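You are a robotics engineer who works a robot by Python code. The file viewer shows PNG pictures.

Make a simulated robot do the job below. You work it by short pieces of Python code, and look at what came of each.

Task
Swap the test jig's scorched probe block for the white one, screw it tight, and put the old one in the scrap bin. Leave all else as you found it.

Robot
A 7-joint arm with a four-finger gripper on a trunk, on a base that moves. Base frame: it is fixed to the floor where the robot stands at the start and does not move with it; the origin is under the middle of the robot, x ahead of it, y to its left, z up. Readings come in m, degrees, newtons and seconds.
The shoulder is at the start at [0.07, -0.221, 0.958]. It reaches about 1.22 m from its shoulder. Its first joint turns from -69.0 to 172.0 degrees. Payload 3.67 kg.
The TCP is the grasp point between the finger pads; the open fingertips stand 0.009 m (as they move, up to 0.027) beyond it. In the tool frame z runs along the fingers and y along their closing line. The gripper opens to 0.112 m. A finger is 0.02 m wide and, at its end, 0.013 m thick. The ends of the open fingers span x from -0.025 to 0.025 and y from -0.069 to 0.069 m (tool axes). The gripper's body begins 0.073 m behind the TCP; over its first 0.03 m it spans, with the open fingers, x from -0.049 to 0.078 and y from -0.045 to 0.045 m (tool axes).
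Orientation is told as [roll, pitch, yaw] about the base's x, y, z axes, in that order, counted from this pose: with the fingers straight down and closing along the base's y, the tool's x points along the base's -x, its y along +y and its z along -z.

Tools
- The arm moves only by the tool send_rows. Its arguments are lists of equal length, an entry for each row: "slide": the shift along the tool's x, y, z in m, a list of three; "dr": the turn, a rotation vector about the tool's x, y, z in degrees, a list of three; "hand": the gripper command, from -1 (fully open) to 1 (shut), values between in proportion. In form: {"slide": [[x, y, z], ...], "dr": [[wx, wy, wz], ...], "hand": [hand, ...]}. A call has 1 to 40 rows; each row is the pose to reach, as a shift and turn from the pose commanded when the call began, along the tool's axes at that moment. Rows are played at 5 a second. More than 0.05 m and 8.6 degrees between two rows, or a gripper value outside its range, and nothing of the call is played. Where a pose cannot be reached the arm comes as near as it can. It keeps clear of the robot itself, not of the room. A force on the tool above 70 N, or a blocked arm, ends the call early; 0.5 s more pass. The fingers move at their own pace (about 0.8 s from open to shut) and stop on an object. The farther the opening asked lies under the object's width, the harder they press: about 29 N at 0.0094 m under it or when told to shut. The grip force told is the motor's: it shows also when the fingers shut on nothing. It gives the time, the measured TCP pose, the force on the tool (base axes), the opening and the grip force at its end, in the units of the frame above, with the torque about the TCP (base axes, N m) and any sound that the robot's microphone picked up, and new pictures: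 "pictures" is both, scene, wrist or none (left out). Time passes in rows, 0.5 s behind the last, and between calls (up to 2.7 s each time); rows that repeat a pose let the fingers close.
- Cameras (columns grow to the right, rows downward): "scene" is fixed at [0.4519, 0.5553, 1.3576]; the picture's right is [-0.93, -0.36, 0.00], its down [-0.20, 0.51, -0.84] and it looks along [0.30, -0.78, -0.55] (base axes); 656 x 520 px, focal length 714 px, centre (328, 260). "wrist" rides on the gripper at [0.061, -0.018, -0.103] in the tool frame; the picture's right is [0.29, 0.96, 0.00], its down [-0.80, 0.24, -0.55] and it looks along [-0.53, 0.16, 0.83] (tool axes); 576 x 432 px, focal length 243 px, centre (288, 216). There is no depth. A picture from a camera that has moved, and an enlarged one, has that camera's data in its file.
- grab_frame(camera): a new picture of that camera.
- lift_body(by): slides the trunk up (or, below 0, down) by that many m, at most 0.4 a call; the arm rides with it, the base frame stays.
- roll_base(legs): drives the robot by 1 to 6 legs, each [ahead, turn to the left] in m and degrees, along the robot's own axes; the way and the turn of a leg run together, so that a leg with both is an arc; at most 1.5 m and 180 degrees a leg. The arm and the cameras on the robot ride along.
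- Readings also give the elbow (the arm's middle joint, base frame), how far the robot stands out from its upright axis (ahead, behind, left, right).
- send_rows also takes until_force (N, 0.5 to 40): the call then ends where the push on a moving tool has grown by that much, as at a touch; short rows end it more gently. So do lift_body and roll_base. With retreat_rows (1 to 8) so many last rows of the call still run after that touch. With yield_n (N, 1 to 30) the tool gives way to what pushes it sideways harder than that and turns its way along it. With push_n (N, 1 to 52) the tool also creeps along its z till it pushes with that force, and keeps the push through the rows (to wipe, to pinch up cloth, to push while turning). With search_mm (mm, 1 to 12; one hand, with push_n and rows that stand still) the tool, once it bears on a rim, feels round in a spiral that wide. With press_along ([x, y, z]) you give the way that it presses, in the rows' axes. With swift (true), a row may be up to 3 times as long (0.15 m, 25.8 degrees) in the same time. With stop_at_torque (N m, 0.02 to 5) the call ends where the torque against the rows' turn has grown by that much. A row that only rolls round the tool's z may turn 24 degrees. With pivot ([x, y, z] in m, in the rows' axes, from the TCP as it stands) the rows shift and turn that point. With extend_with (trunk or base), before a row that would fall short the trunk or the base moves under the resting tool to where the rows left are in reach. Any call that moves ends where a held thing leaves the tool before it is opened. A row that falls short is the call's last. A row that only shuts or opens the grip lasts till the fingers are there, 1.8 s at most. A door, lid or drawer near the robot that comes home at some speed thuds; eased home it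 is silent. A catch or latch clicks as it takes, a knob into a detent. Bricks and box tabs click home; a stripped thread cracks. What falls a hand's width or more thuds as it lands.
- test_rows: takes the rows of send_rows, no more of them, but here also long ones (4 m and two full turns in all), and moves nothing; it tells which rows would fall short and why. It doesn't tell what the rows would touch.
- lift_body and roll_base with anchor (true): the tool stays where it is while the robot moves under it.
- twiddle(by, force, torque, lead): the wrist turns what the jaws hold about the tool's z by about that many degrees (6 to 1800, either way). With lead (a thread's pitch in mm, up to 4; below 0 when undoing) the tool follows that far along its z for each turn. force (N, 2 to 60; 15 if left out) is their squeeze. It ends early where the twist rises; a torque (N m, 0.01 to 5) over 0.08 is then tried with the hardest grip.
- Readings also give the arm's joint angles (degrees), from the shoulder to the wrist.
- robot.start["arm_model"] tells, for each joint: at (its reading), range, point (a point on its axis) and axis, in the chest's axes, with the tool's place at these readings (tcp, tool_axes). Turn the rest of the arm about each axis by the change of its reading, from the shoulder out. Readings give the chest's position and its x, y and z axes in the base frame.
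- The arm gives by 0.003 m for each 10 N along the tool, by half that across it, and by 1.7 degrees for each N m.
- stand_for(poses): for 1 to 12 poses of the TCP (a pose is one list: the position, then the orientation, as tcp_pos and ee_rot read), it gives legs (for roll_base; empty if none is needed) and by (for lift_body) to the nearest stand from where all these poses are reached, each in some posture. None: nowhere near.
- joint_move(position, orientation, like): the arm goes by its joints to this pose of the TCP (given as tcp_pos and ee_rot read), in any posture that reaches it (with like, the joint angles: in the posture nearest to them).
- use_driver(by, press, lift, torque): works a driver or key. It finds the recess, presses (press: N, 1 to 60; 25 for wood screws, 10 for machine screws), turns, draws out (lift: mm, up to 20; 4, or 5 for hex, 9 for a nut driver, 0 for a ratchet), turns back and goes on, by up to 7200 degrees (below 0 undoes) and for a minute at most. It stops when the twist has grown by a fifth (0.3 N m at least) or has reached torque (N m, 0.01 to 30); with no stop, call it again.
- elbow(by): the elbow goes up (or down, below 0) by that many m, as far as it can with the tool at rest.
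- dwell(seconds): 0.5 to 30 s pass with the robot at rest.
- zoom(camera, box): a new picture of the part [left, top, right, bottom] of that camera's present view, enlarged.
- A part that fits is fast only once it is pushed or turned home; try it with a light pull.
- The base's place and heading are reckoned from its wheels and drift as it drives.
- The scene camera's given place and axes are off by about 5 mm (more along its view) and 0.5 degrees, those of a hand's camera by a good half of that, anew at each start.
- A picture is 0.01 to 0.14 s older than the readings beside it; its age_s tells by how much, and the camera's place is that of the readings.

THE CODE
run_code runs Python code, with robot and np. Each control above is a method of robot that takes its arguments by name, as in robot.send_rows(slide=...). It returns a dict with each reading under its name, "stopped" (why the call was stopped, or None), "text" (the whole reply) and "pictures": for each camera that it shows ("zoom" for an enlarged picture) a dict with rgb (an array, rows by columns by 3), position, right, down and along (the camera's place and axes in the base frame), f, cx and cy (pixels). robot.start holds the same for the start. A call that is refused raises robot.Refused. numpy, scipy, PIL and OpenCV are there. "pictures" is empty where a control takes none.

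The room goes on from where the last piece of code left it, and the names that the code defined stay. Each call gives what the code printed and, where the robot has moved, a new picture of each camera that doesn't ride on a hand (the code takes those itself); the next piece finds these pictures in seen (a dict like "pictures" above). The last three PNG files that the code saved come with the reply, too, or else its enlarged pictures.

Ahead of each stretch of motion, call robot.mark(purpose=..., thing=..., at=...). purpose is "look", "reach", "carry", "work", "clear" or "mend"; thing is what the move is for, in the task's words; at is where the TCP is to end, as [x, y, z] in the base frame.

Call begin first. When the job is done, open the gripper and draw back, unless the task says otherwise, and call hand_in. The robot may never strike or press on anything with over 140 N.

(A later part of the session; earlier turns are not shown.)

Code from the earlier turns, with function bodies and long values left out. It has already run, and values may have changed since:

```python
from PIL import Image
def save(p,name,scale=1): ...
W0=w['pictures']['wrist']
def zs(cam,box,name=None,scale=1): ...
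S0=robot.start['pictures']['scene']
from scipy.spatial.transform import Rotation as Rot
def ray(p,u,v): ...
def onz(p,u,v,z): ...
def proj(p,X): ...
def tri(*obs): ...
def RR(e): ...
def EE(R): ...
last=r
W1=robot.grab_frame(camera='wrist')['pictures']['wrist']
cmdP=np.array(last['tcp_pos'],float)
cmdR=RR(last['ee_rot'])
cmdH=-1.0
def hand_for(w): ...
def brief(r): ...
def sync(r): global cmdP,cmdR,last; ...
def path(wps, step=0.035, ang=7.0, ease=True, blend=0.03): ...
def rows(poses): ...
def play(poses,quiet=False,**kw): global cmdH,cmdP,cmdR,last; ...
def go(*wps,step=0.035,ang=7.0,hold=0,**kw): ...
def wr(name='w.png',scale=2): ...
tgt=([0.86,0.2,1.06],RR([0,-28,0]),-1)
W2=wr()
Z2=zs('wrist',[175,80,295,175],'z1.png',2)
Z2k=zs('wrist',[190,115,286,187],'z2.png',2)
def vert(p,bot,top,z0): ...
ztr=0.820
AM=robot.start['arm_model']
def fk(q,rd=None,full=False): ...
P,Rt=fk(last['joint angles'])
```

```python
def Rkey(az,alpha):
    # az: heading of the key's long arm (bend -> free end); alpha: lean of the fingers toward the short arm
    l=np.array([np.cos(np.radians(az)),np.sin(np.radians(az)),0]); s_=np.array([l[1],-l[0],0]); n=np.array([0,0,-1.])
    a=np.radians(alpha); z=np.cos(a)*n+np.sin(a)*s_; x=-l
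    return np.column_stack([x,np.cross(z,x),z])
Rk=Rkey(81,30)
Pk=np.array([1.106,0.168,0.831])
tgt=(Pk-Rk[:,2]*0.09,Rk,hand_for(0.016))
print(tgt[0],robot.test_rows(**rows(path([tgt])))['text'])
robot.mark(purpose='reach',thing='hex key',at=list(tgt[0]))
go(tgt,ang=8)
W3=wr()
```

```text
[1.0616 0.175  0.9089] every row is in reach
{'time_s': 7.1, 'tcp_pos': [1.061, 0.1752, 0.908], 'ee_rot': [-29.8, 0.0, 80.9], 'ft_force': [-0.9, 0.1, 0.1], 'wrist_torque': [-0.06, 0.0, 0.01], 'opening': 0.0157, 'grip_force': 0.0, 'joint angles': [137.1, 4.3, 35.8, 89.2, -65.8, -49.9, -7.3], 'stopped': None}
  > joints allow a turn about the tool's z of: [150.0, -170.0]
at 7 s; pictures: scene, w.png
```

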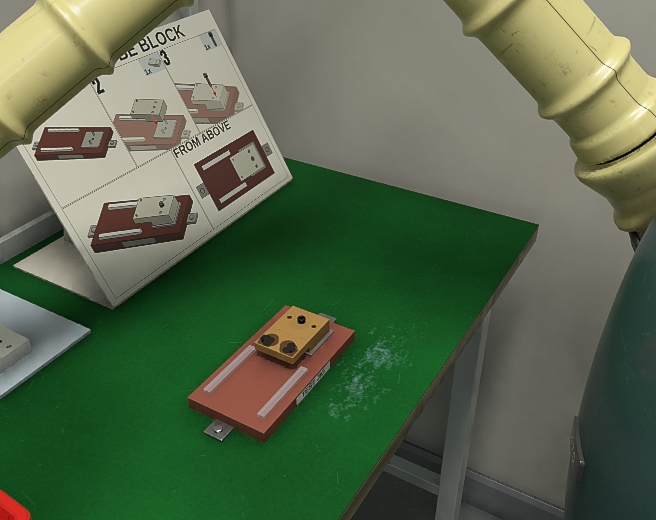

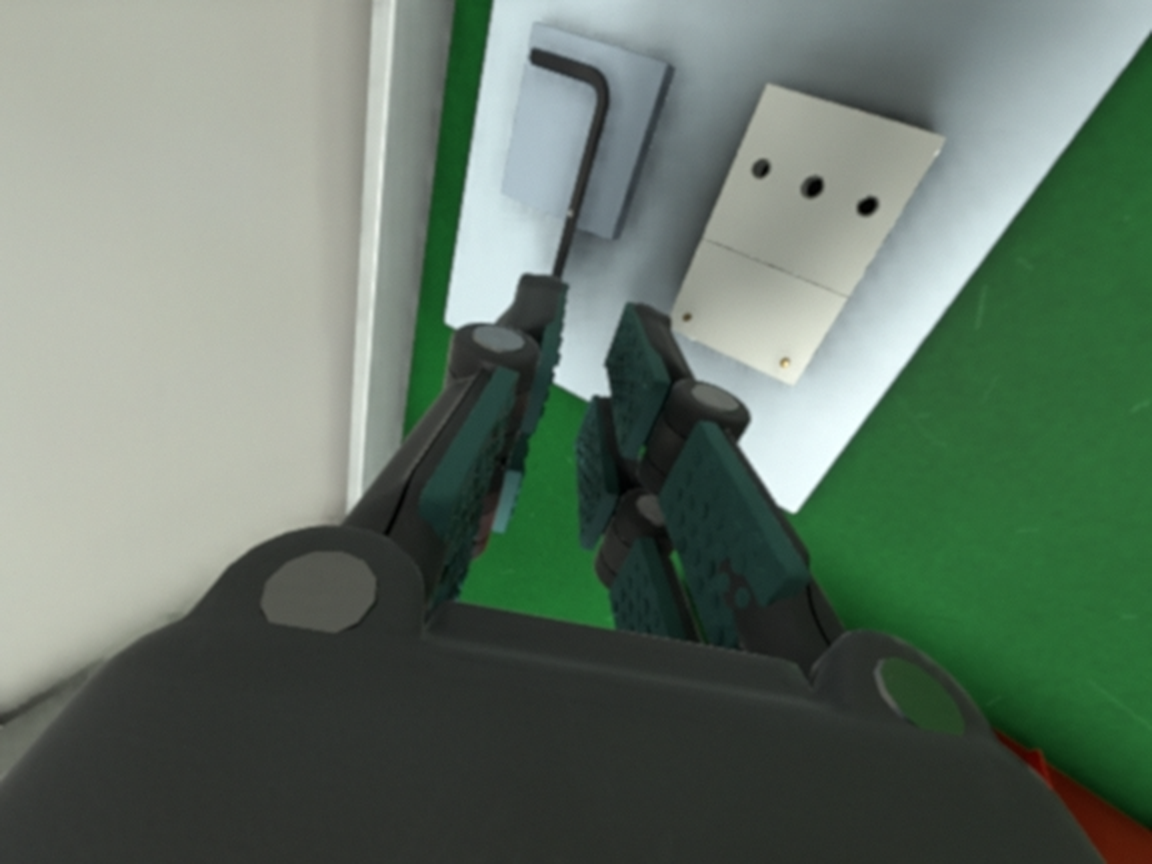

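```python
R3=last
Z3k=zs('wrist',[200,0,392,144],'z1.png',2)
Z3b=zs('wrist',[300,35,513,195],'z2.png',2)
Z3f=zs('wrist',[200,130,400,280],'z3.png',2)
```

```text
at 7 s; pictures: z1.png, z2.png, z3.png
```

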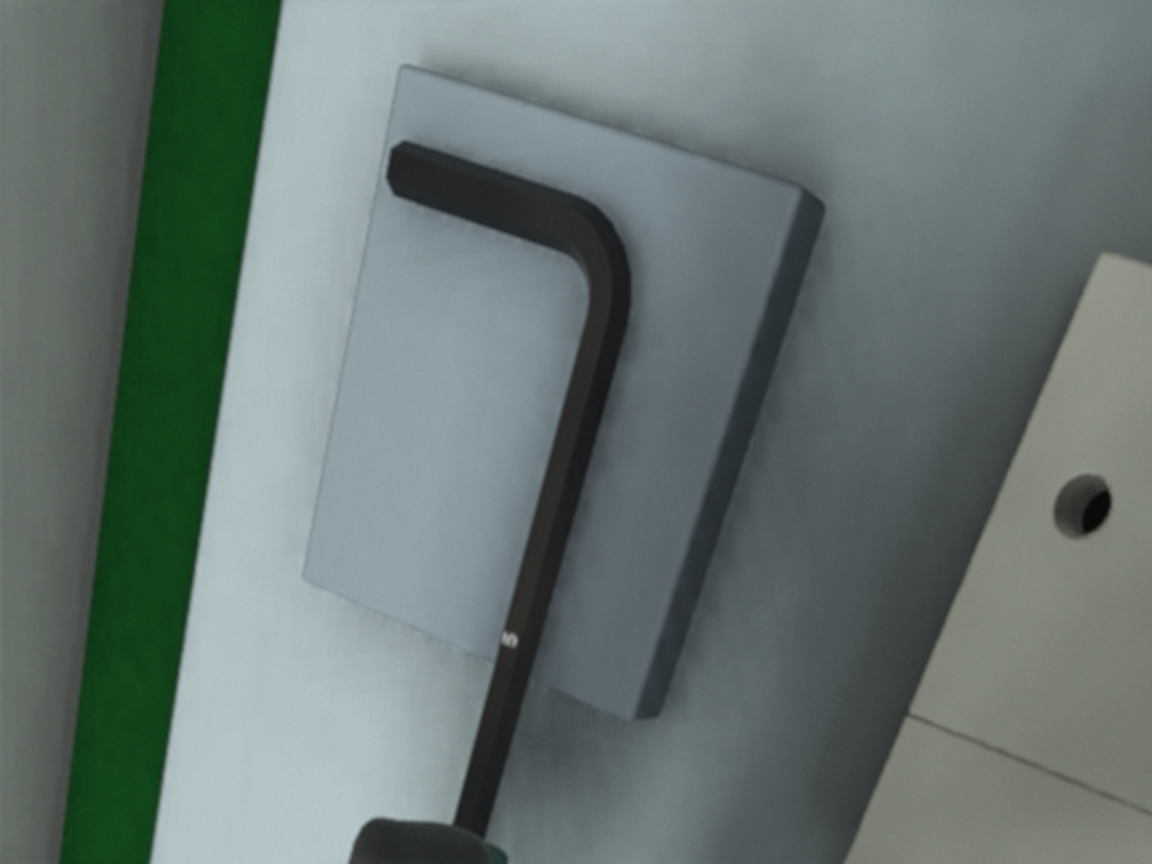

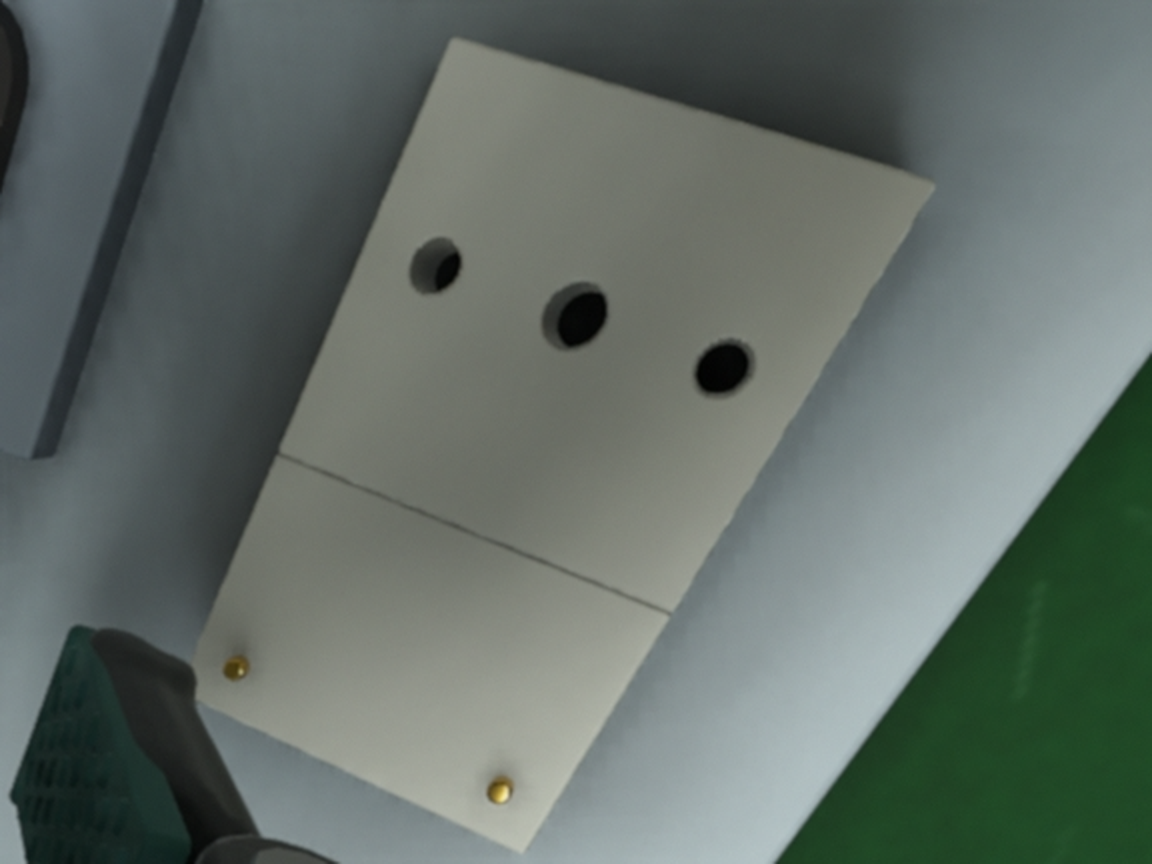

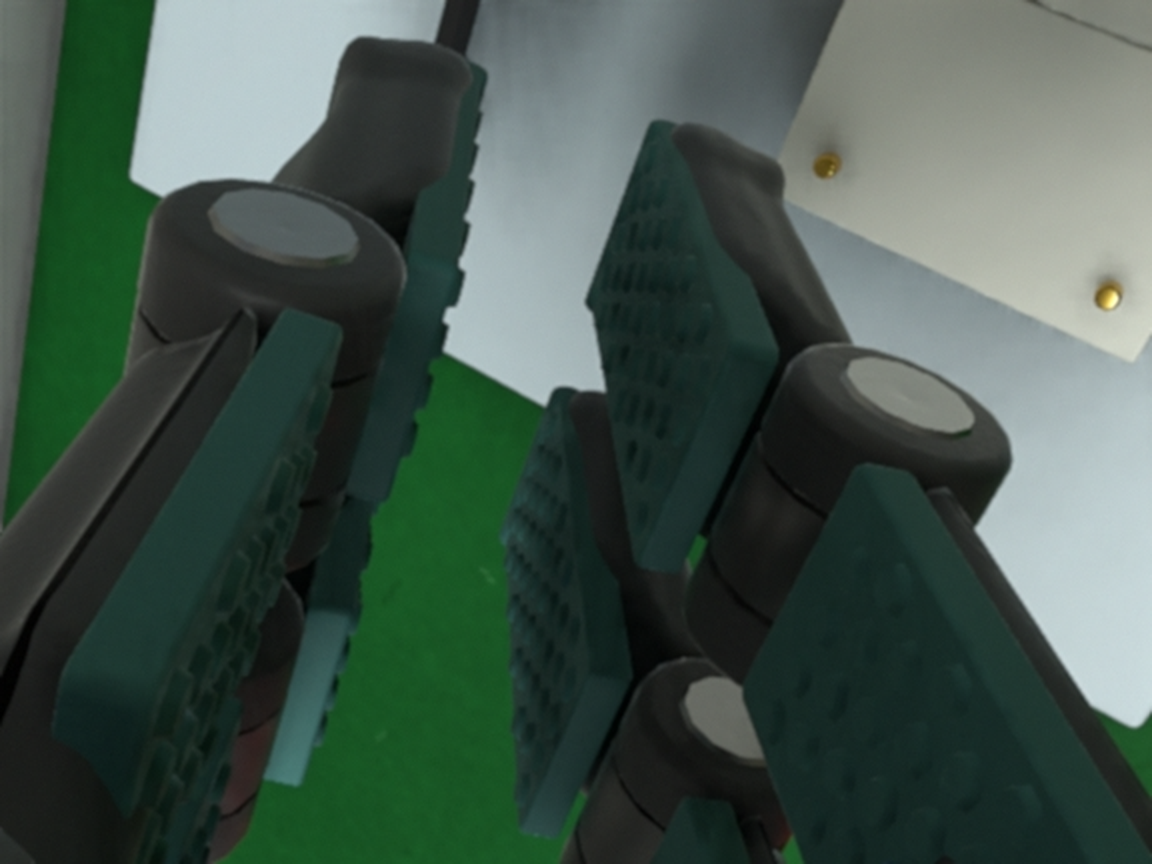

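```python
Z3k2=zs('wrist',[250,5,346,77],'z1.png',2)
im=np.asarray(Z3k2['rgb']).astype(float); Image.fromarray(np.clip(im*2.5,0,255).astype(np.uint8)).resize((1152,864),Image.LANCZOS).save('z1.png')
Z3k3=zs('wrist',[240,75,336,147],'z2.png',2)
```

```text
at 7 s; pictures: z1.png, z2.png
```

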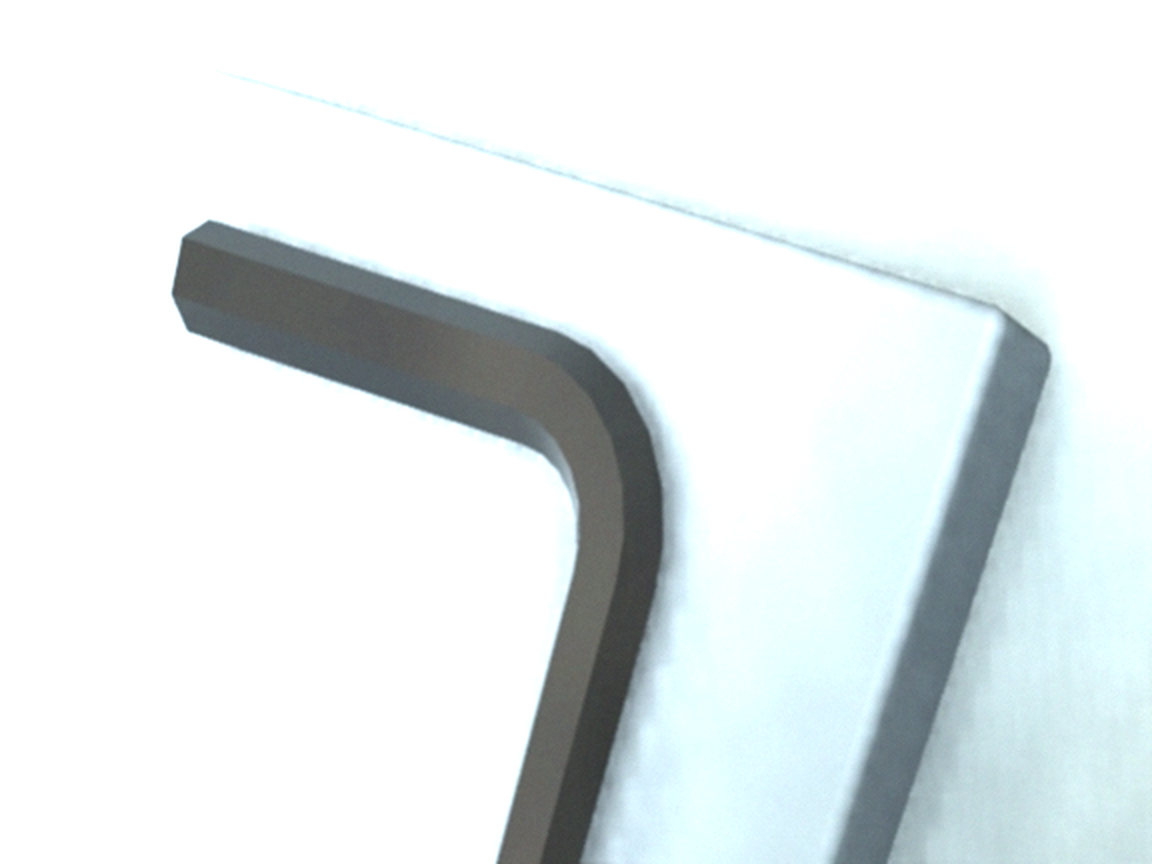

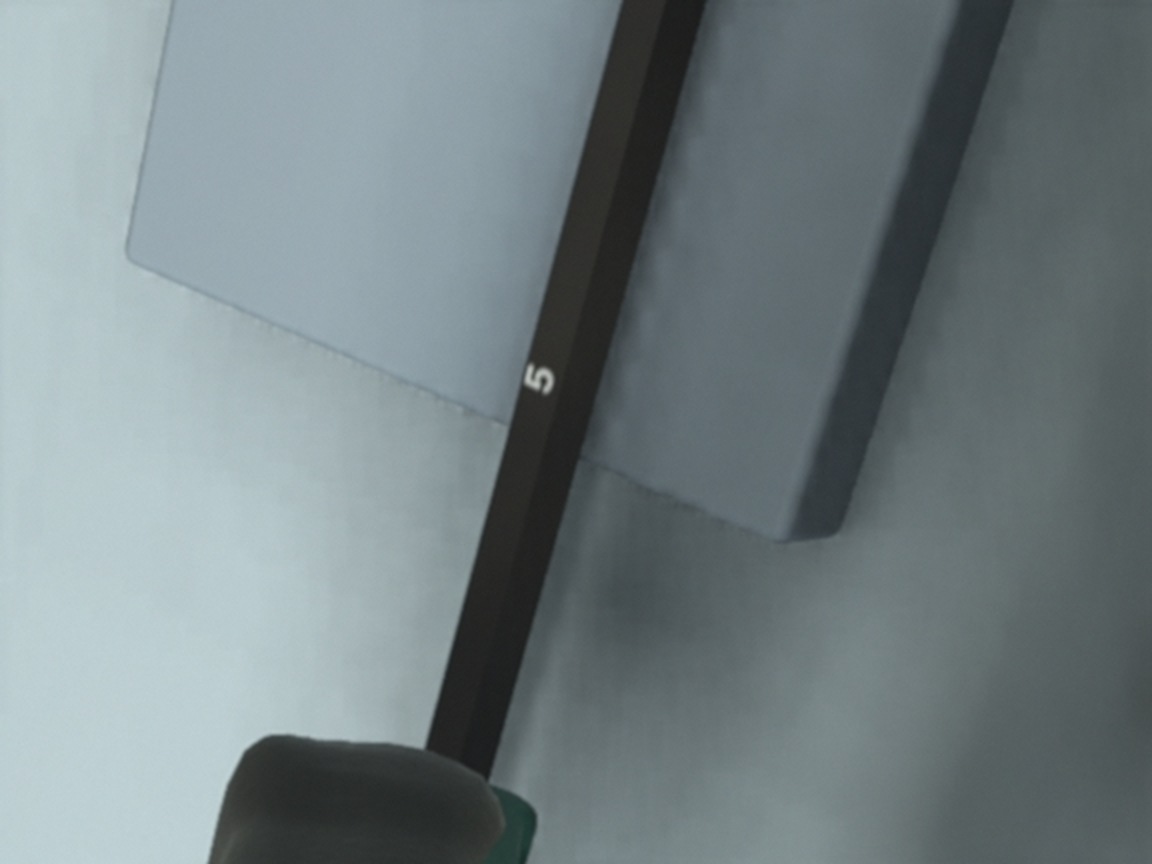

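```python
def intool(p,rd):
    R=RR(rd['ee_rot']);P=np.array(rd['tcp_pos']); q=dict(p)
    q['position']=R.T@(p['position']-P)
    for k in ('right','down','along'): q[k]=R.T@p[k]
    return q
for p,rd in ((W0,robot.start),(W3,R3)):
    q=intool(p,rd); print([q[k] for k in ('position','right','down','along')])
def onplane(p,u,v,ax,val):
    o,d=ray(p,u,v); return o+d*(val-o[ax])/d[ax]
T=intool(Z3f,R3)
print('+y pad',[onplane(T,u/2,v/2,1,0.0080) for u,v in [(652,122),(587,302),(553,389),(501,538),(735,345),(640,565),(590,675),(522,830)]])
print('-y pad',[onplane(T,u/2,v/2,1,-0.0080) for u,v in [(487,70),(457,265),(385,502),(350,617),(300,785)]])
names=['b_far0','b_near0','b_near1','h_far','h_mid','h_near','l_far','l_near']
o2=[(340,397),(385,160),(862,374),(465,411),(484,339),(504,261),(594,502),(668,287)]
o3=[(453,37),(936,184),(522,853),(435,265),(575,316),(724,368),(278,454),(672,614)]
for n,a,b in zip(names,o2,o3): print(n,tri((Z2,a[0]/2,a[1]/2),(Z3b,b[0]/2,b[1]/2)))
for n,a,b in [('r0',(218,248),(803,187)),('r1',(613,408),(634,720)),('r2',(532,618),(303,578)),('r3',(171,482),(402,65)),('r0b',(235,208),(826,206)),('r1b',(627,367),(659,716)),('5',(548,497),(510,640))]:
    print(n,tri((Z2k,a[0]/2,a[1]/2),(Z3k,b[0]/2,b[1]/2)))
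```

```text
[array([ 0.0602, -0.017 , -0.1053]), array([ 0.2898,  0.9571, -0.0004]), array([-0.7963,  0.2409, -0.5549]), array([-0.5309,  0.161 ,  0.832 ])]
[array([ 0.0623, -0.0194, -0.103 ]), array([ 0.2865,  0.958 , -0.0019]), array([-0.7967,  0.2372, -0.5561]), array([-0.5324,  0.1608,  0.8312])]
+y pad [array([0.0221, 0.008 , 0.0331]), array([0.0016, 0.008 , 0.0328]), array([-0.0102,  0.008 ,  0.0341]), array([-0.0307,  0.008 ,  0.0329]), array([ 0.0248,  0.008 , -0.0194]), array([ 0.0058,  0.008 , -0.0197]), array([-0.0058,  0.008 , -0.0193]), array([-0.0241,  0.008 , -0.0192])]
-y pad [array([ 0.0178, -0.008 ,  0.0487]), array([ 0.0089, -0.008 ,  0.0169]), array([-0.019 , -0.008 ,  0.0172]), array([-0.0352, -0.008 ,  0.0174]), array([-0.0611, -0.008 ,  0.0165])]
b_far0 (array([1.0555, 0.0889, 0.8242]), [0.0013925224984308383, 0.0013925224984307819])
b_near0 (array([1.0043, 0.0971, 0.8246]), [0.0015214344768433572, 0.0015214344768433306])
b_near1 (array([1.0166, 0.1754, 0.8248]), [0.0015547579820228304, 0.0015547579820229173])
h_far (array([1.05  , 0.1107, 0.8246]), [0.0015130966596595896, 0.001513096659659569])
h_mid (array([1.033 , 0.1135, 0.8247]), [0.0015616625603565467, 0.0015616625603565196])
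h_near (array([1.0162, 0.1161, 0.8247]), [0.0015593155729512987, 0.001559315572951309])
l_far (array([1.0623, 0.1343, 0.8246]), [0.0015561167765484245, 0.0015561167765482994])
l_near (array([1.0112, 0.1423, 0.825 ]), [0.0014642239178761466, 0.0014642239178761735])
r0 (array([1.0919, 0.0843, 0.8155]), [0.0014670115976062415, 0.0014670115976062128])
r1 (array([1.0997, 0.1428, 0.8174]), [0.001476001244486339, 0.001476001244486199])
r2 (array([1.1545, 0.1345, 0.8171]), [0.0015708032032168092, 0.001570803203216609])
r3 (array([1.1474, 0.0755, 0.8149]), [0.001508763222099568, 0.0015087632220995746])
r0b (array([1.0918, 0.0844, 0.8073]), [0.001531184363042655, 0.0015311843630425824])
r1b (array([1.1001, 0.1429, 0.8083]), [0.0013966447998987402, 0.0013966447998988436])
5 (array([1.1165, 0.1359, 0.8232]), [0.0016260665636715068, 0.0016260665636716877])
at 7 s; pictures: none, as the robot has not moved
```

```python
def crop(p,box,name,k=8,gain=1.0):
    im=np.clip(np.asarray(p['rgb']).astype(float)*gain,0,255).astype(np.uint8)
    Image.fromarray(im).crop(box).resize(((box[2]-box[0])*k,(box[3]-box[1])*k),Image.BICUBIC).save(name)
avg=dict(W0); avg['rgb']=(np.asarray(W0['rgb']).astype(float)+W1['rgb']+W2['rgb'])/3
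crop(W2,(90,110,210,250),'z1.png',7,1.5)
crop(avg,(350,180,480,330),'z2.png',7,1.8)
crop(W1,(0,0,170,140),'z3.png',6,1.2)
print(Z3f['f'],Z3f['cx'],Z3f['cy'],W3['f'])
```

```text
698.6 253.4 247.7 242.6
at 7 s; pictures: z1.png, z2.png, z3.png
```

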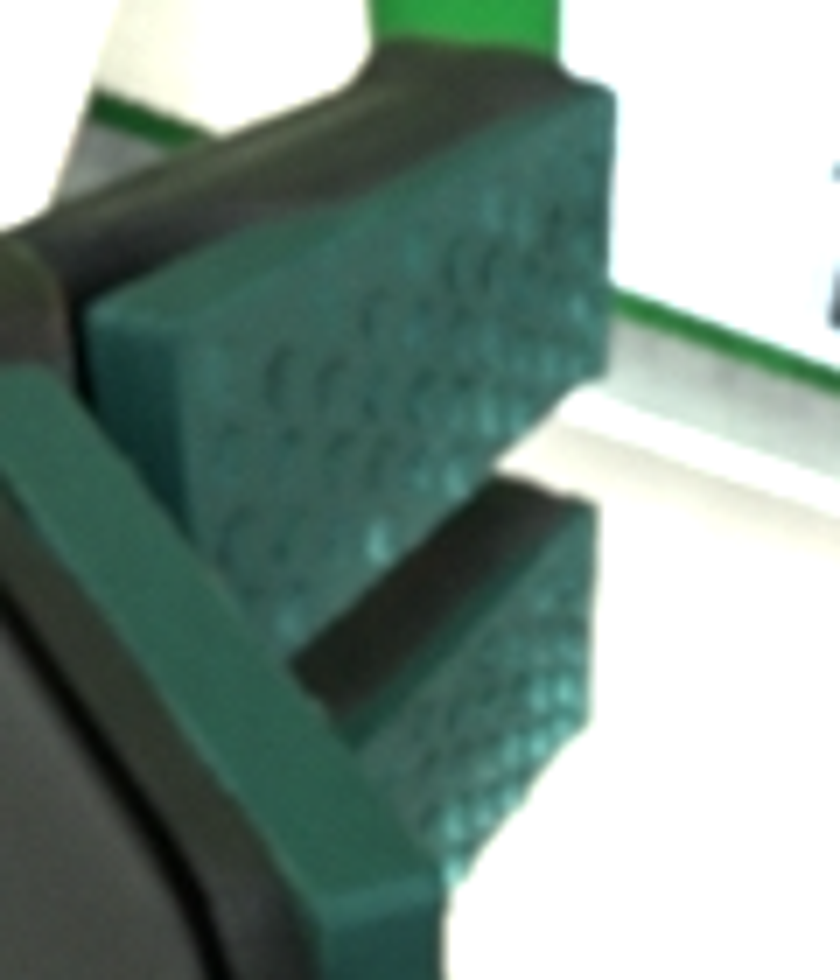

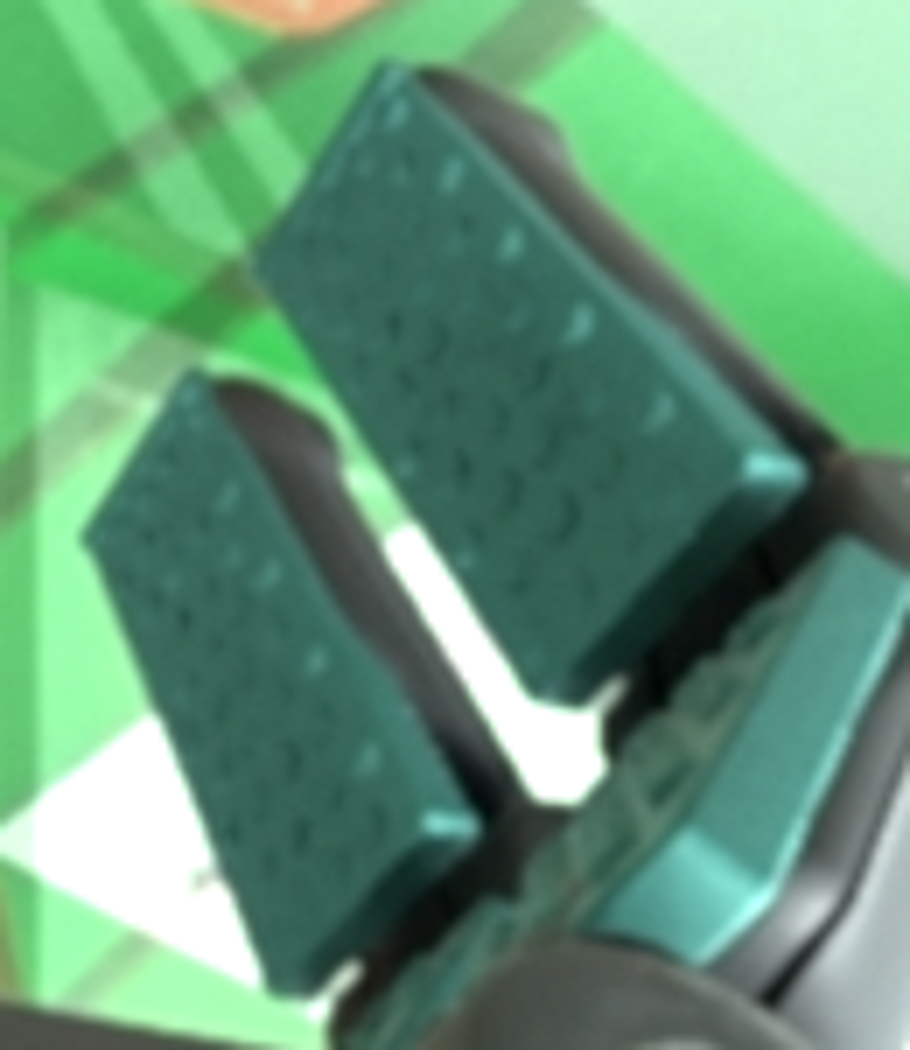

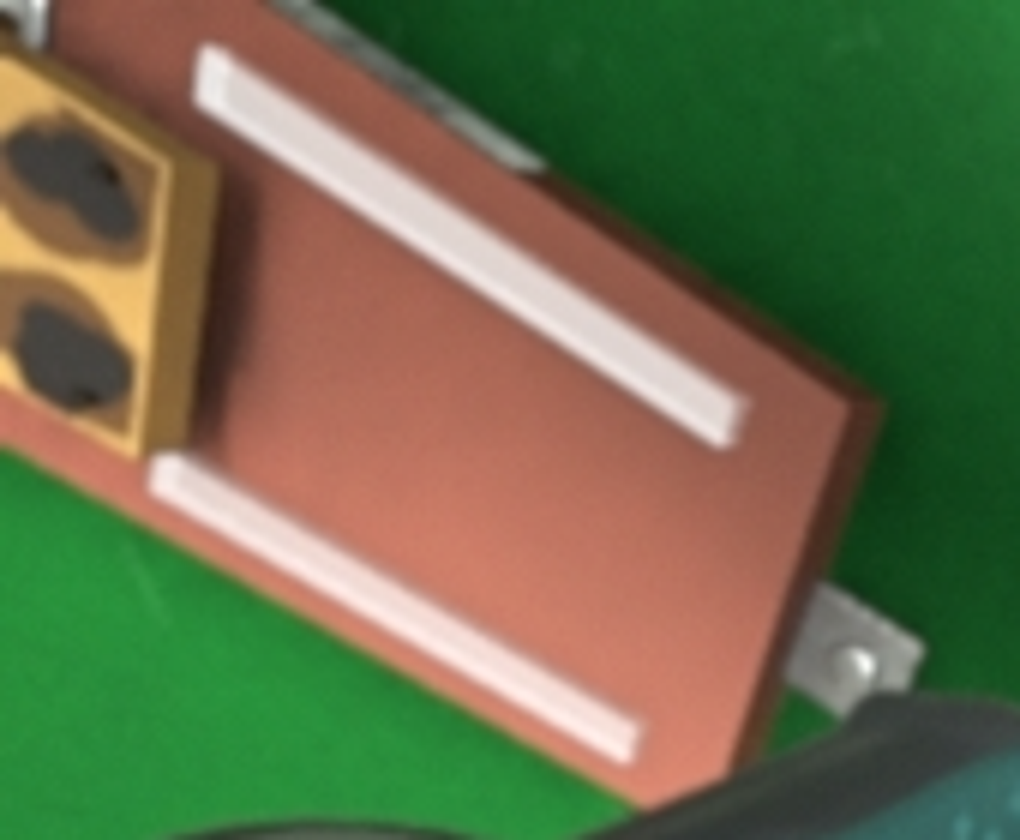

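```python
from scipy.optimize import least_squares
# nominal mount
al=np.array([-0.5316,0.1609,0.8316]); al/=np.linalg.norm(al)
ri=np.cross(al,[0,0,1.]); ri/=np.linalg.norm(ri); dn=np.cross(al,ri)
Mn=np.column_stack([ri,dn,al]); cn=np.array([0.0608,-0.0184,-0.1033]); print(Mn.T)
def camM(p): return np.column_stack([p['right'],p['down'],p['along']])
def toolpose(p):
    R=Rot.from_matrix(camM(p)@Mn.T).as_matrix(); return p['position']-R@cn,R
for p in (W0,W1,W2,W3):
    P,R=toolpose(p);print(P,EE(R))
def nrm(p,u,v): return np.array([(u-p['cx'])/p['f'],(v-p['cy'])/p['f']])
FO=[]
for (u,v),x,e in [((618,93),0,0),((607,374),1,0),((597,503),2,0),((590,722),3,0),((178,332),0,1)]: FO.append((nrm(W0,90+u/7,110+v/7),x,-1,e,0))
for (u,v),x,e in [((381,58),0,0),((249,262),1,0),((187,367),2,0),((80,538),3,0),((750,462),0,1),((535,705),1,1),((425,820),2,1),((270,997),3,1)]: FO.append((nrm(W0,350+u/7,180+v/7),x,1,e,0))
for (u,v),x,e in [((652,120),0,0),((586,302),1,0),((553,387),2,0),((501,538),3,0),((735,345),0,1),((640,567),1,1),((590,675),2,1),((522,832),3,1)]: FO.append((nrm(Z3f,u/2,v/2),x,1,e,1))
for (u,v),x,e in [((488,69),0,0),((458,265),0,1),((385,502),1,1),((350,617),2,1),((299,786),3,1)]: FO.append((nrm(Z3f,u/2,v/2),x,-1,e,1))
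def fres(m,g):
    c=cn+m[:3];M=Rot.from_rotvec(m[3:6]).as_matrix()@Mn
    xo,xi,L,z0,z1,dy0,dy1,t0,t1=g
    res=[]
    for ob,x,sy,e,k in FO:
        X=np.array([[xo,xi,-xi,-xo][x],sy*([0.056+dy0,0.00785+dy1][k]+[t0,t1][k]*(e-0.5)),[z0,z1][k]-L*e])
        d=M.T@(X-c);res+=list((d[:2]/d[2]-ob)/0.0015)
    res+=[(xo-0.025)/0.0005,(xo-xi-0.02)/0.0005,(z0-0.009)/0.0005,dy0/0.0007,dy1/0.0007,t0/0.001,t1/0.001]
    return res
g0=[0.025,0.005,0.045,0.009,0.027,0,0,0,0]
sol=least_squares(lambda x:np.r_[fres(x[:6],x[6:]),x[:3]/0.003,x[3:6]/0.005],np.r_[np.zeros(6),g0])
print(sol.x[:3],np.degrees(sol.x[3:6]),sol.x[6:],sol.cost, np.sqrt(np.diag(np.linalg.inv(sol.jac.T@sol.jac))))
mnt=sol.x[:6].copy()
def cw(p):
    P,R=toolpose(p);q=dict(p);M=R@Rot.from_rotvec(mnt[3:6]).as_matrix()@Mn
    q['position']=P+R@(cn+mnt[:3]);q['right'],q['down'],q['along']=M.T;return q
def ct(p):
    q=dict(p);M=Rot.from_rotvec(mnt[3:6]).as_matrix()@Mn
    q['position']=cn+mnt[:3];q['right'],q['down'],q['along']=M.T;return q
for n,a,b in zip(names,o2,o3): print(n,tri((cw(Z2),a[0]/2,a[1]/2),(cw(Z3b),b[0]/2,b[1]/2)))
RO=[('r0',(218,248),(803,187)),('r1',(613,408),(634,720)),('r2',(532,618),(303,578)),('r3',(171,482),(402,65)),('r0b',(235,208),(826,206)),('r1b',(627,367),(659,716)),('5',(548,497),(510,640))]
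for n,a,b in RO: print(n,tri((cw(Z2k),a[0]/2,a[1]/2),(cw(Z3k),b[0]/2,b[1]/2)))
```

```text
[[ 0.2897  0.9571 -0.    ]
 [-0.7959  0.2409 -0.5554]
 [-0.5316  0.1609  0.8316]]
[0.5048 0.1861 1.0314] [0.0081 0.0436 0.0052]
[0.6607 0.2906 1.0313] [-0.0122  0.1028 10.2976]
[0.8602 0.1988 1.059 ] [ -0.0506 -27.6394   0.2182]
[1.0617 0.1736 0.9083] [-29.6851  -0.1052  80.7419]
[0.0012 0.0006 0.0015] [-0.1894  0.0895  0.1405] [0.0246 0.0054 0.0441 0.009  0.026  0.0007 0.001  0.0014 0.0017] 29.80629832205078 [0.0006 0.0003 0.0011 0.0014 0.0022 0.0011 0.0002 0.0001 0.0004 0.0005
 0.0005 0.0005 0.0001 0.0001 0.0001]
b_far0 (array([1.0555, 0.0888, 0.8204]), [3.3368895096460124e-05, 3.336889509650078e-05])
b_near0 (array([1.0038, 0.0972, 0.8214]), [0.00014763288341053247, 0.00014763288341056578])
b_near1 (array([1.0166, 0.1761, 0.8209]), [0.0004970164113770662, 0.0004970164113768987])
h_far (array([1.0501, 0.1107, 0.8205]), [0.00017239155901169805, 0.00017239155901169214])
h_mid (array([1.033 , 0.1136, 0.8209]), [0.00023588270741029793, 0.00023588270741022057])
h_near (array([1.0159, 0.1163, 0.8211]), [0.0002473186770307863, 0.0002473186770307465])
l_far (array([1.0629, 0.1345, 0.82  ]), [0.0003248800318980522, 0.0003248800318980461])
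l_near (array([1.011 , 0.1426, 0.8212]), [0.0002588639074171189, 0.00025886390741712827])
r0 (array([1.0923, 0.084 , 0.8113]), [4.272051723799252e-06, 4.272051723812648e-06])
r1 (array([1.1013, 0.1431, 0.8119]), [0.0002865648494830923, 0.00028656484948324357])
r2 (array([1.1584, 0.1344, 0.8099]), [0.0003948994773795277, 0.0003948994773792839])
r3 (array([1.1489, 0.0748, 0.8099]), [1.566983896311372e-05, 1.5669838963164147e-05])
r0b (array([1.0922, 0.0841, 0.803 ]), [4.6906549864112394e-05, 4.690654986415886e-05])
r1b (array([1.1016, 0.1431, 0.8028]), [0.00017471896410090176, 0.00017471896410085734])
5 (array([1.1188, 0.1359, 0.8173]), [0.0004366630572499509, 0.0004366630572501822])
at 7 s; pictures: none, as the robot has not moved
```

```python
zk=0.8140
A=onz(cw(Z3k3),664/2,0,zk);B=onz(cw(Z3k3),461/2,750/2,zk)
A2=onz(cw(Z3k2),616/2,570/2,zk)
E=onz(cw(Z2k),840/2,597/2,zk)
print(A2,A,B,E,np.degrees(np.arctan2(*(B-A2)[1::-1])))
t0=onz(cw(Z3k2),177/2,265/2,zk+0.0025); t1=onz(cw(Z3k2),520/2,380/2,zk+0.0025)
print(t0,t1,np.degrees(np.arctan2(*(t0-t1)[1::-1])))
l=(B-A2)/np.linalg.norm(B-A2); C0=A2+l*((t0-A2)@l); print('corner',C0,'short',np.linalg.norm((t0-C0)[:2]),'long',(E-C0)@l)
e1=onz(cw(Z3k3),510/2,427/2,zk-0.0025);e2=onz(cw(Z3k3),785/2,543/2,zk-0.0025);print('rest edge',(e1-C0)@l,(e2-C0)@l)
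print('width across corners',np.linalg.norm(onz(cw(Z3k2),210/2,220/2,zk)-onz(cw(Z3k2),188/2,331/2,zk)))
```

```text
[1.1132 0.0985 0.814 ] [1.1154 0.1133 0.814 ] [1.1232 0.162  0.814 ] [1.1265 0.1825 0.814 ] 81.00193705235525
[1.1452 0.0858 0.8165] [1.1201 0.09   0.8165] -9.306230964065
corner [1.112  0.0911 0.814 ] short 0.03366000443669297 long 0.09251481364190521
rest edge 0.05042471854079333 0.050253432100048054
width across corners 0.00578090167512106
at 7 s; pictures: none, as the robot has not moved
```

```python
def truth():
    p=robot.grab_frame(camera='wrist')['pictures']['wrist']; return toolpose(p)
def sync(r=None):
    global cmdP,cmdR,last
    if r is not None: last=r
    cmdP,cmdR=truth()
sync()
Rk=Rkey(81,15)
Kc=C0+l*0.0772; Kc[2]=0.8138
Pk=Kc-Rk[:,2]*(0.0265-0.0065)-Rk[:,1]*0.0015
print(Pk)
robot.mark(purpose='reach',thing='hex key',at=list(Pk))
go((Pk-Rk[:,2]*0.016,Rk,hand_for(0.0125)),step=0.025,ang=5)
W4=wr();P,R=toolpose(W4);print(P,cmdP,EE(R))
Z4k=zs('wrist',[200,0,392,144],'z1.png',2)
```

```text
[1.1204 0.1679 0.8335]
{'time_s': 8.6, 'tcp_pos': [1.1148, 0.1692, 0.8496], 'ee_rot': [-15.3, 0.1, 81.4], 'ft_force': [-1.6, -0.5, 0.2], 'wrist_torque': [0.0, 0.01, 0.0], 'opening': 0.0128, 'grip_force': 0.2, 'joint angles': [124.5, 7.4, 40.8, 74.0, -55.6, -59.5, -24.2], 'stopped': None}
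  > joints allow a turn about the tool's z of: [220.0, -150.0]
[1.1153 0.1694 0.8507] [1.1163 0.1686 0.849 ] [-15.3329   0.2547  81.1897]
at 9 s; pictures: scene, w.png, z1.png
```

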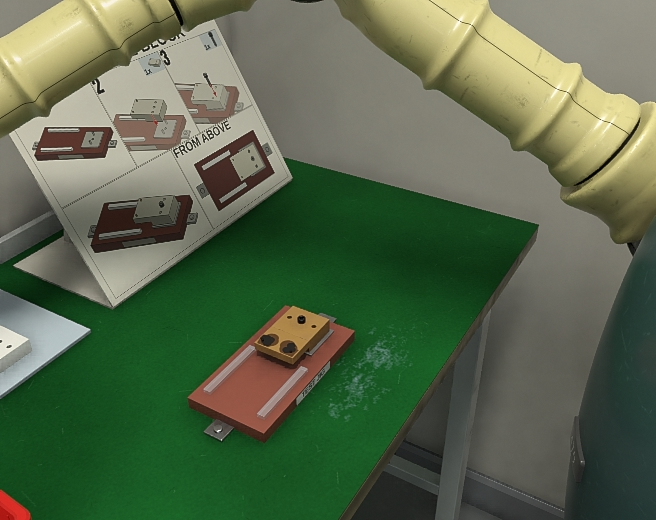

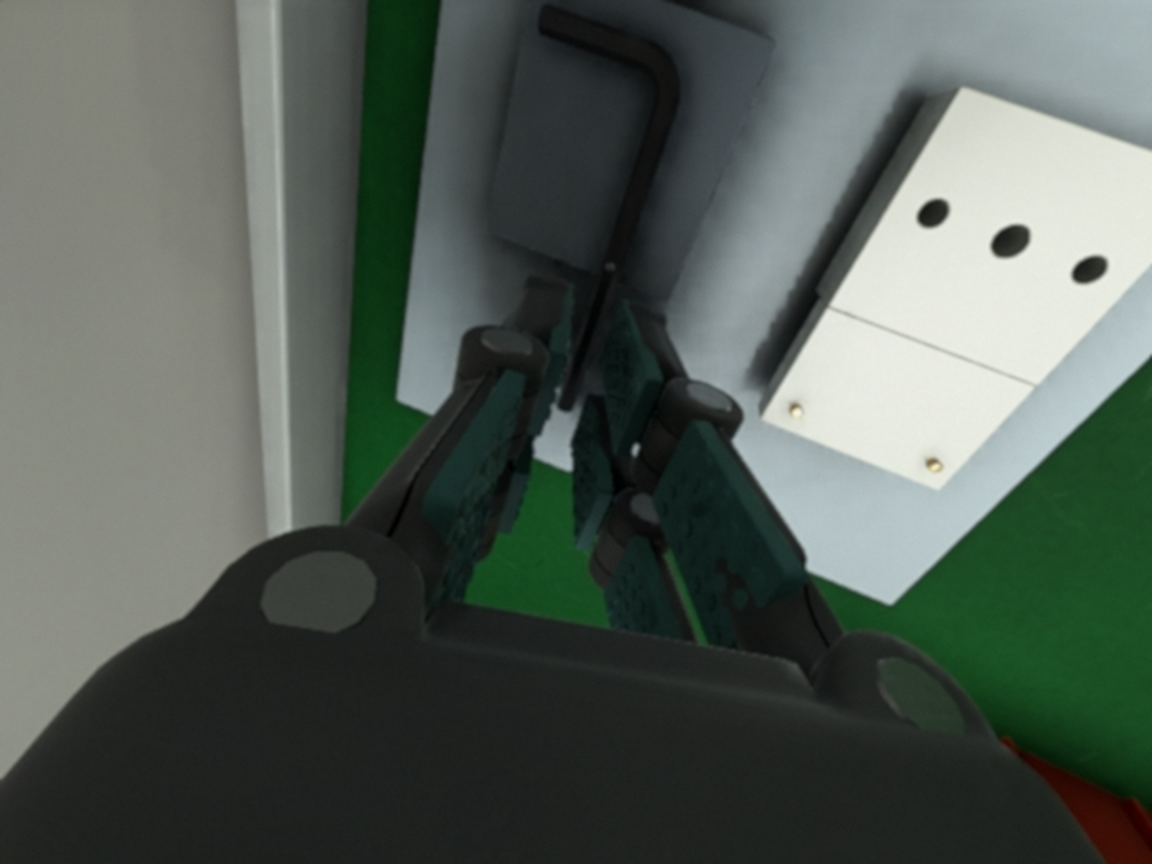

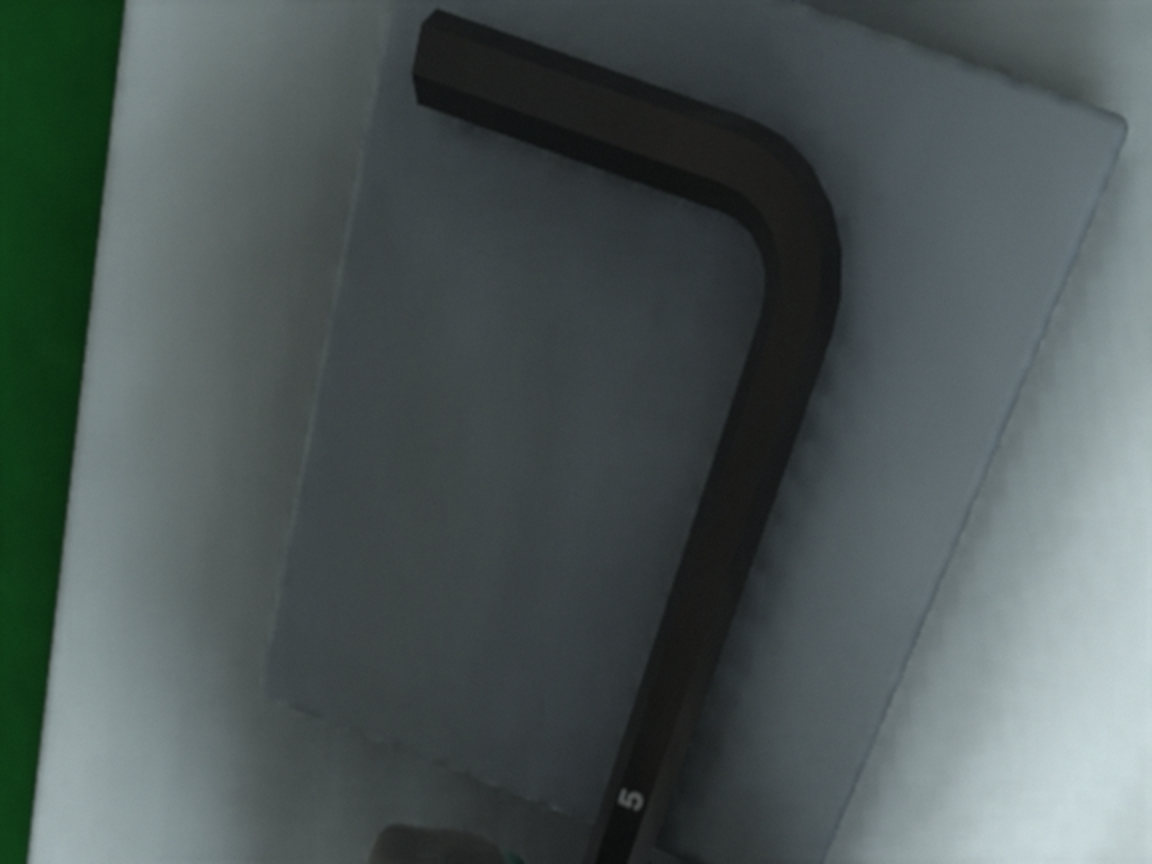

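```python
P,R=toolpose(W4)
for nm,ob in [('5',[(cw(Z4k),631/2,799/2),(cw(Z3k3),540/2,379/2)]),('tipA',[(cw(Z4k),437/2,9/2),(cw(Z3k2),210/2,220/2)]),('tipB',[(cw(Z4k),418/2,103/2),(cw(Z3k2),188/2,331/2)]),('hmid',[(cw(W4),1010/2,241/2),(cw(Z3b),575/2,316/2)])]:
    X,e=tri(*ob);print(nm,X,e,R.T@(X-P))
print(R.T@(onz(cw(W4),565/2,408/2,0.814)-P),R.T@(onz(cw(Z4k),631/2,799/2,0.8165)-P),R.T@(onz(cw(Z4k),670/2,850/2,0.8115)-P))
print(R.T@(E-P),R.T@(C0-P),R.T@(e1-P))
print(proj(cw(W4),E)*2, proj(cw(W4),[1.033,0.1136,0.8209])*2)
```

```text
5 [1.1166 0.1365 0.8222] [0.0007373452735433508, 0.0007373452735433584] [0.0321 0.0015 0.0294]
tipA [1.1428 0.0842 0.8168] [0.0006258136288363549, 0.0006258136288363964] [ 0.0798 -0.0297  0.0437]
tipB [1.1436 0.0899 0.8171] [0.0006671183415770816, 0.0006671183415770675] [ 0.0741 -0.0297  0.0433]
hmid [1.0327 0.1145 0.8247] [0.0006087866740744438, 0.0006087866740744106] [0.0667 0.0775 0.0061]
[-0.0185  0.003   0.0372] [0.0301 0.0022 0.035 ] [0.0258 0.0079 0.0387]
[-0.0148  0.0009  0.0378] [0.0777 0.0014 0.0381] [ 0.0272 -0.0022  0.0414]
[561.9895 396.3462] [1004.3989  231.2153]
at 9 s; pictures: none, as the robot has not moved
```

```python
sync()
P0=cmdP+cmdR@np.array([-0.001,0.0008,0.005])
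r=go((P0,None,None),(P0+cmdR[:,2]*0.018,None,None),step=0.0025,until_force=3)
W5=wr();P,R=toolpose(W5);print(P,EE(R))
Z5=zs('wrist',[230,110,370,215]);crop(Z5,(0,0,576,432),'z1.png',2,2)
```

```text
{'time_s': 10.9, 'tcp_pos': [1.1181, 0.1717, 0.8351], 'ee_rot': [-15.3, 0.1, 81.4], 'ft_force': [-0.5, -0.1, 0.4], 'wrist_torque': [0.03, 0.02, -0.02], 'opening': 0.0128, 'grip_force': 0.3, 'joint angles': [123.3, 7.5, 41.1, 73.6, -56.6, -59.1, -23.8], 'stopped': "stopped in row 9: the force on the tool changed by as much as was asked; the commanded pose now lies on the row's line, as far along as the tool got"}
  > joints allow a turn about the tool's z of: [220.0, -150.0]
  > stopped in row 9: the force on the tool changed by as much as was asked; the commanded pose now lies on the row's line, as far along as the tool got
[1.1203 0.1704 0.8362] [-15.2451   0.0683  81.1949]
at 11 s; pictures: scene, w.png, z1.png
```

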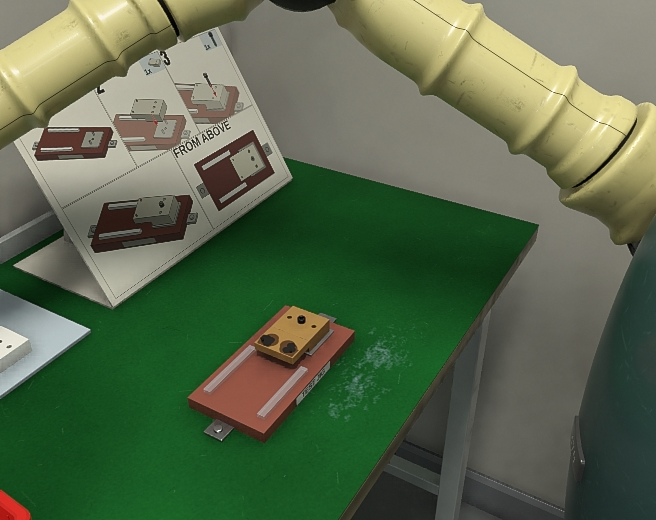

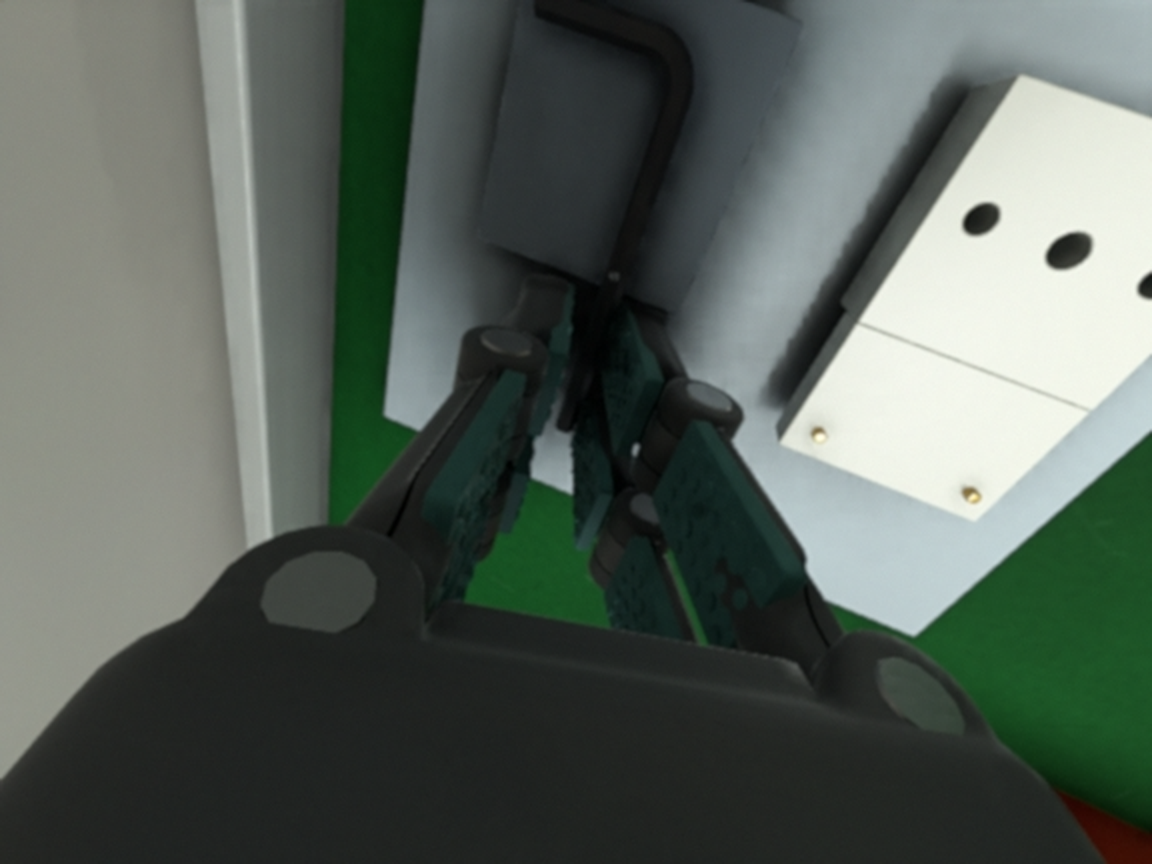

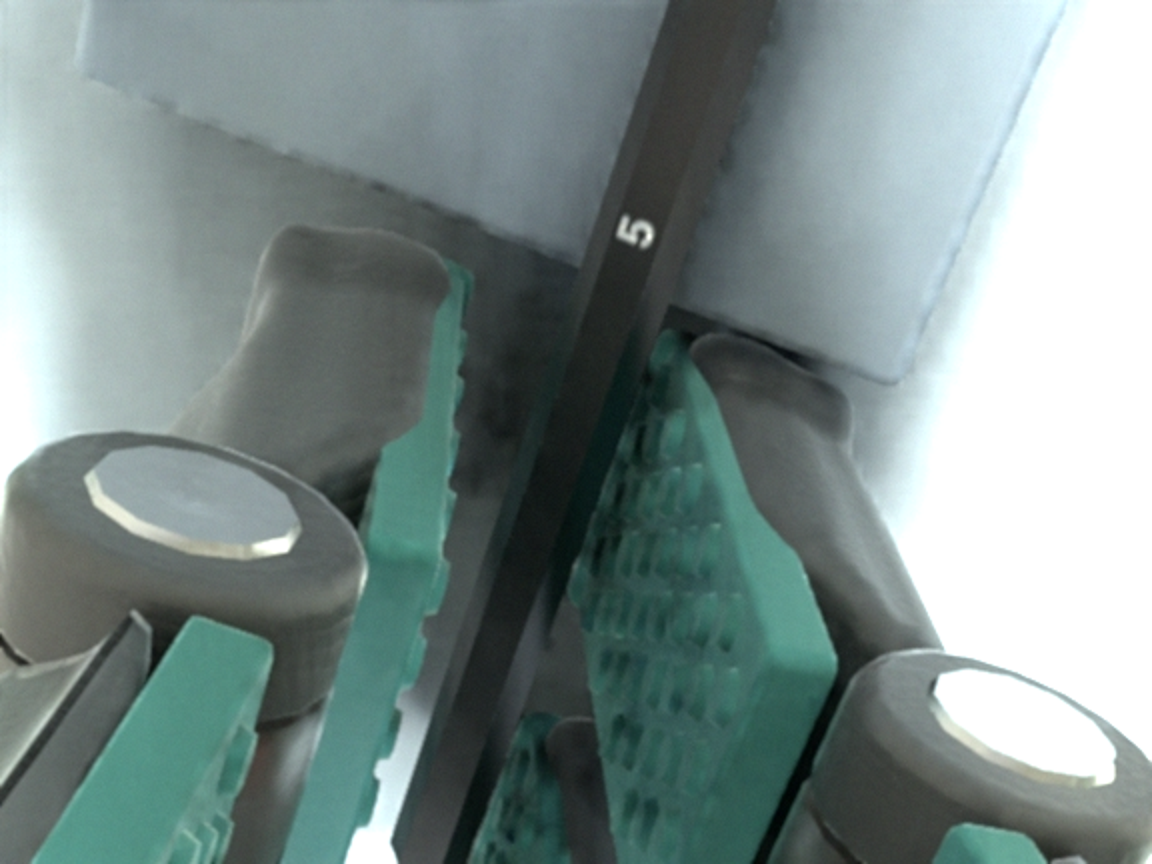

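```python
Z5k=zs('wrist',[255,0,351,72]);crop(Z5k,(0,0,576,432),'z1.png',2,1.6)
Z5e=zs('wrist',[240,170,336,242]);crop(Z5e,(0,0,576,432),'z2.png',2,1.6)
Z5b=zs('wrist',[330,20,576,290]);crop(Z5b,(0,0,576,432),'z3.png',2,1.0)
```

```text
at 11 s; pictures: z1.png, z2.png, z3.png
```

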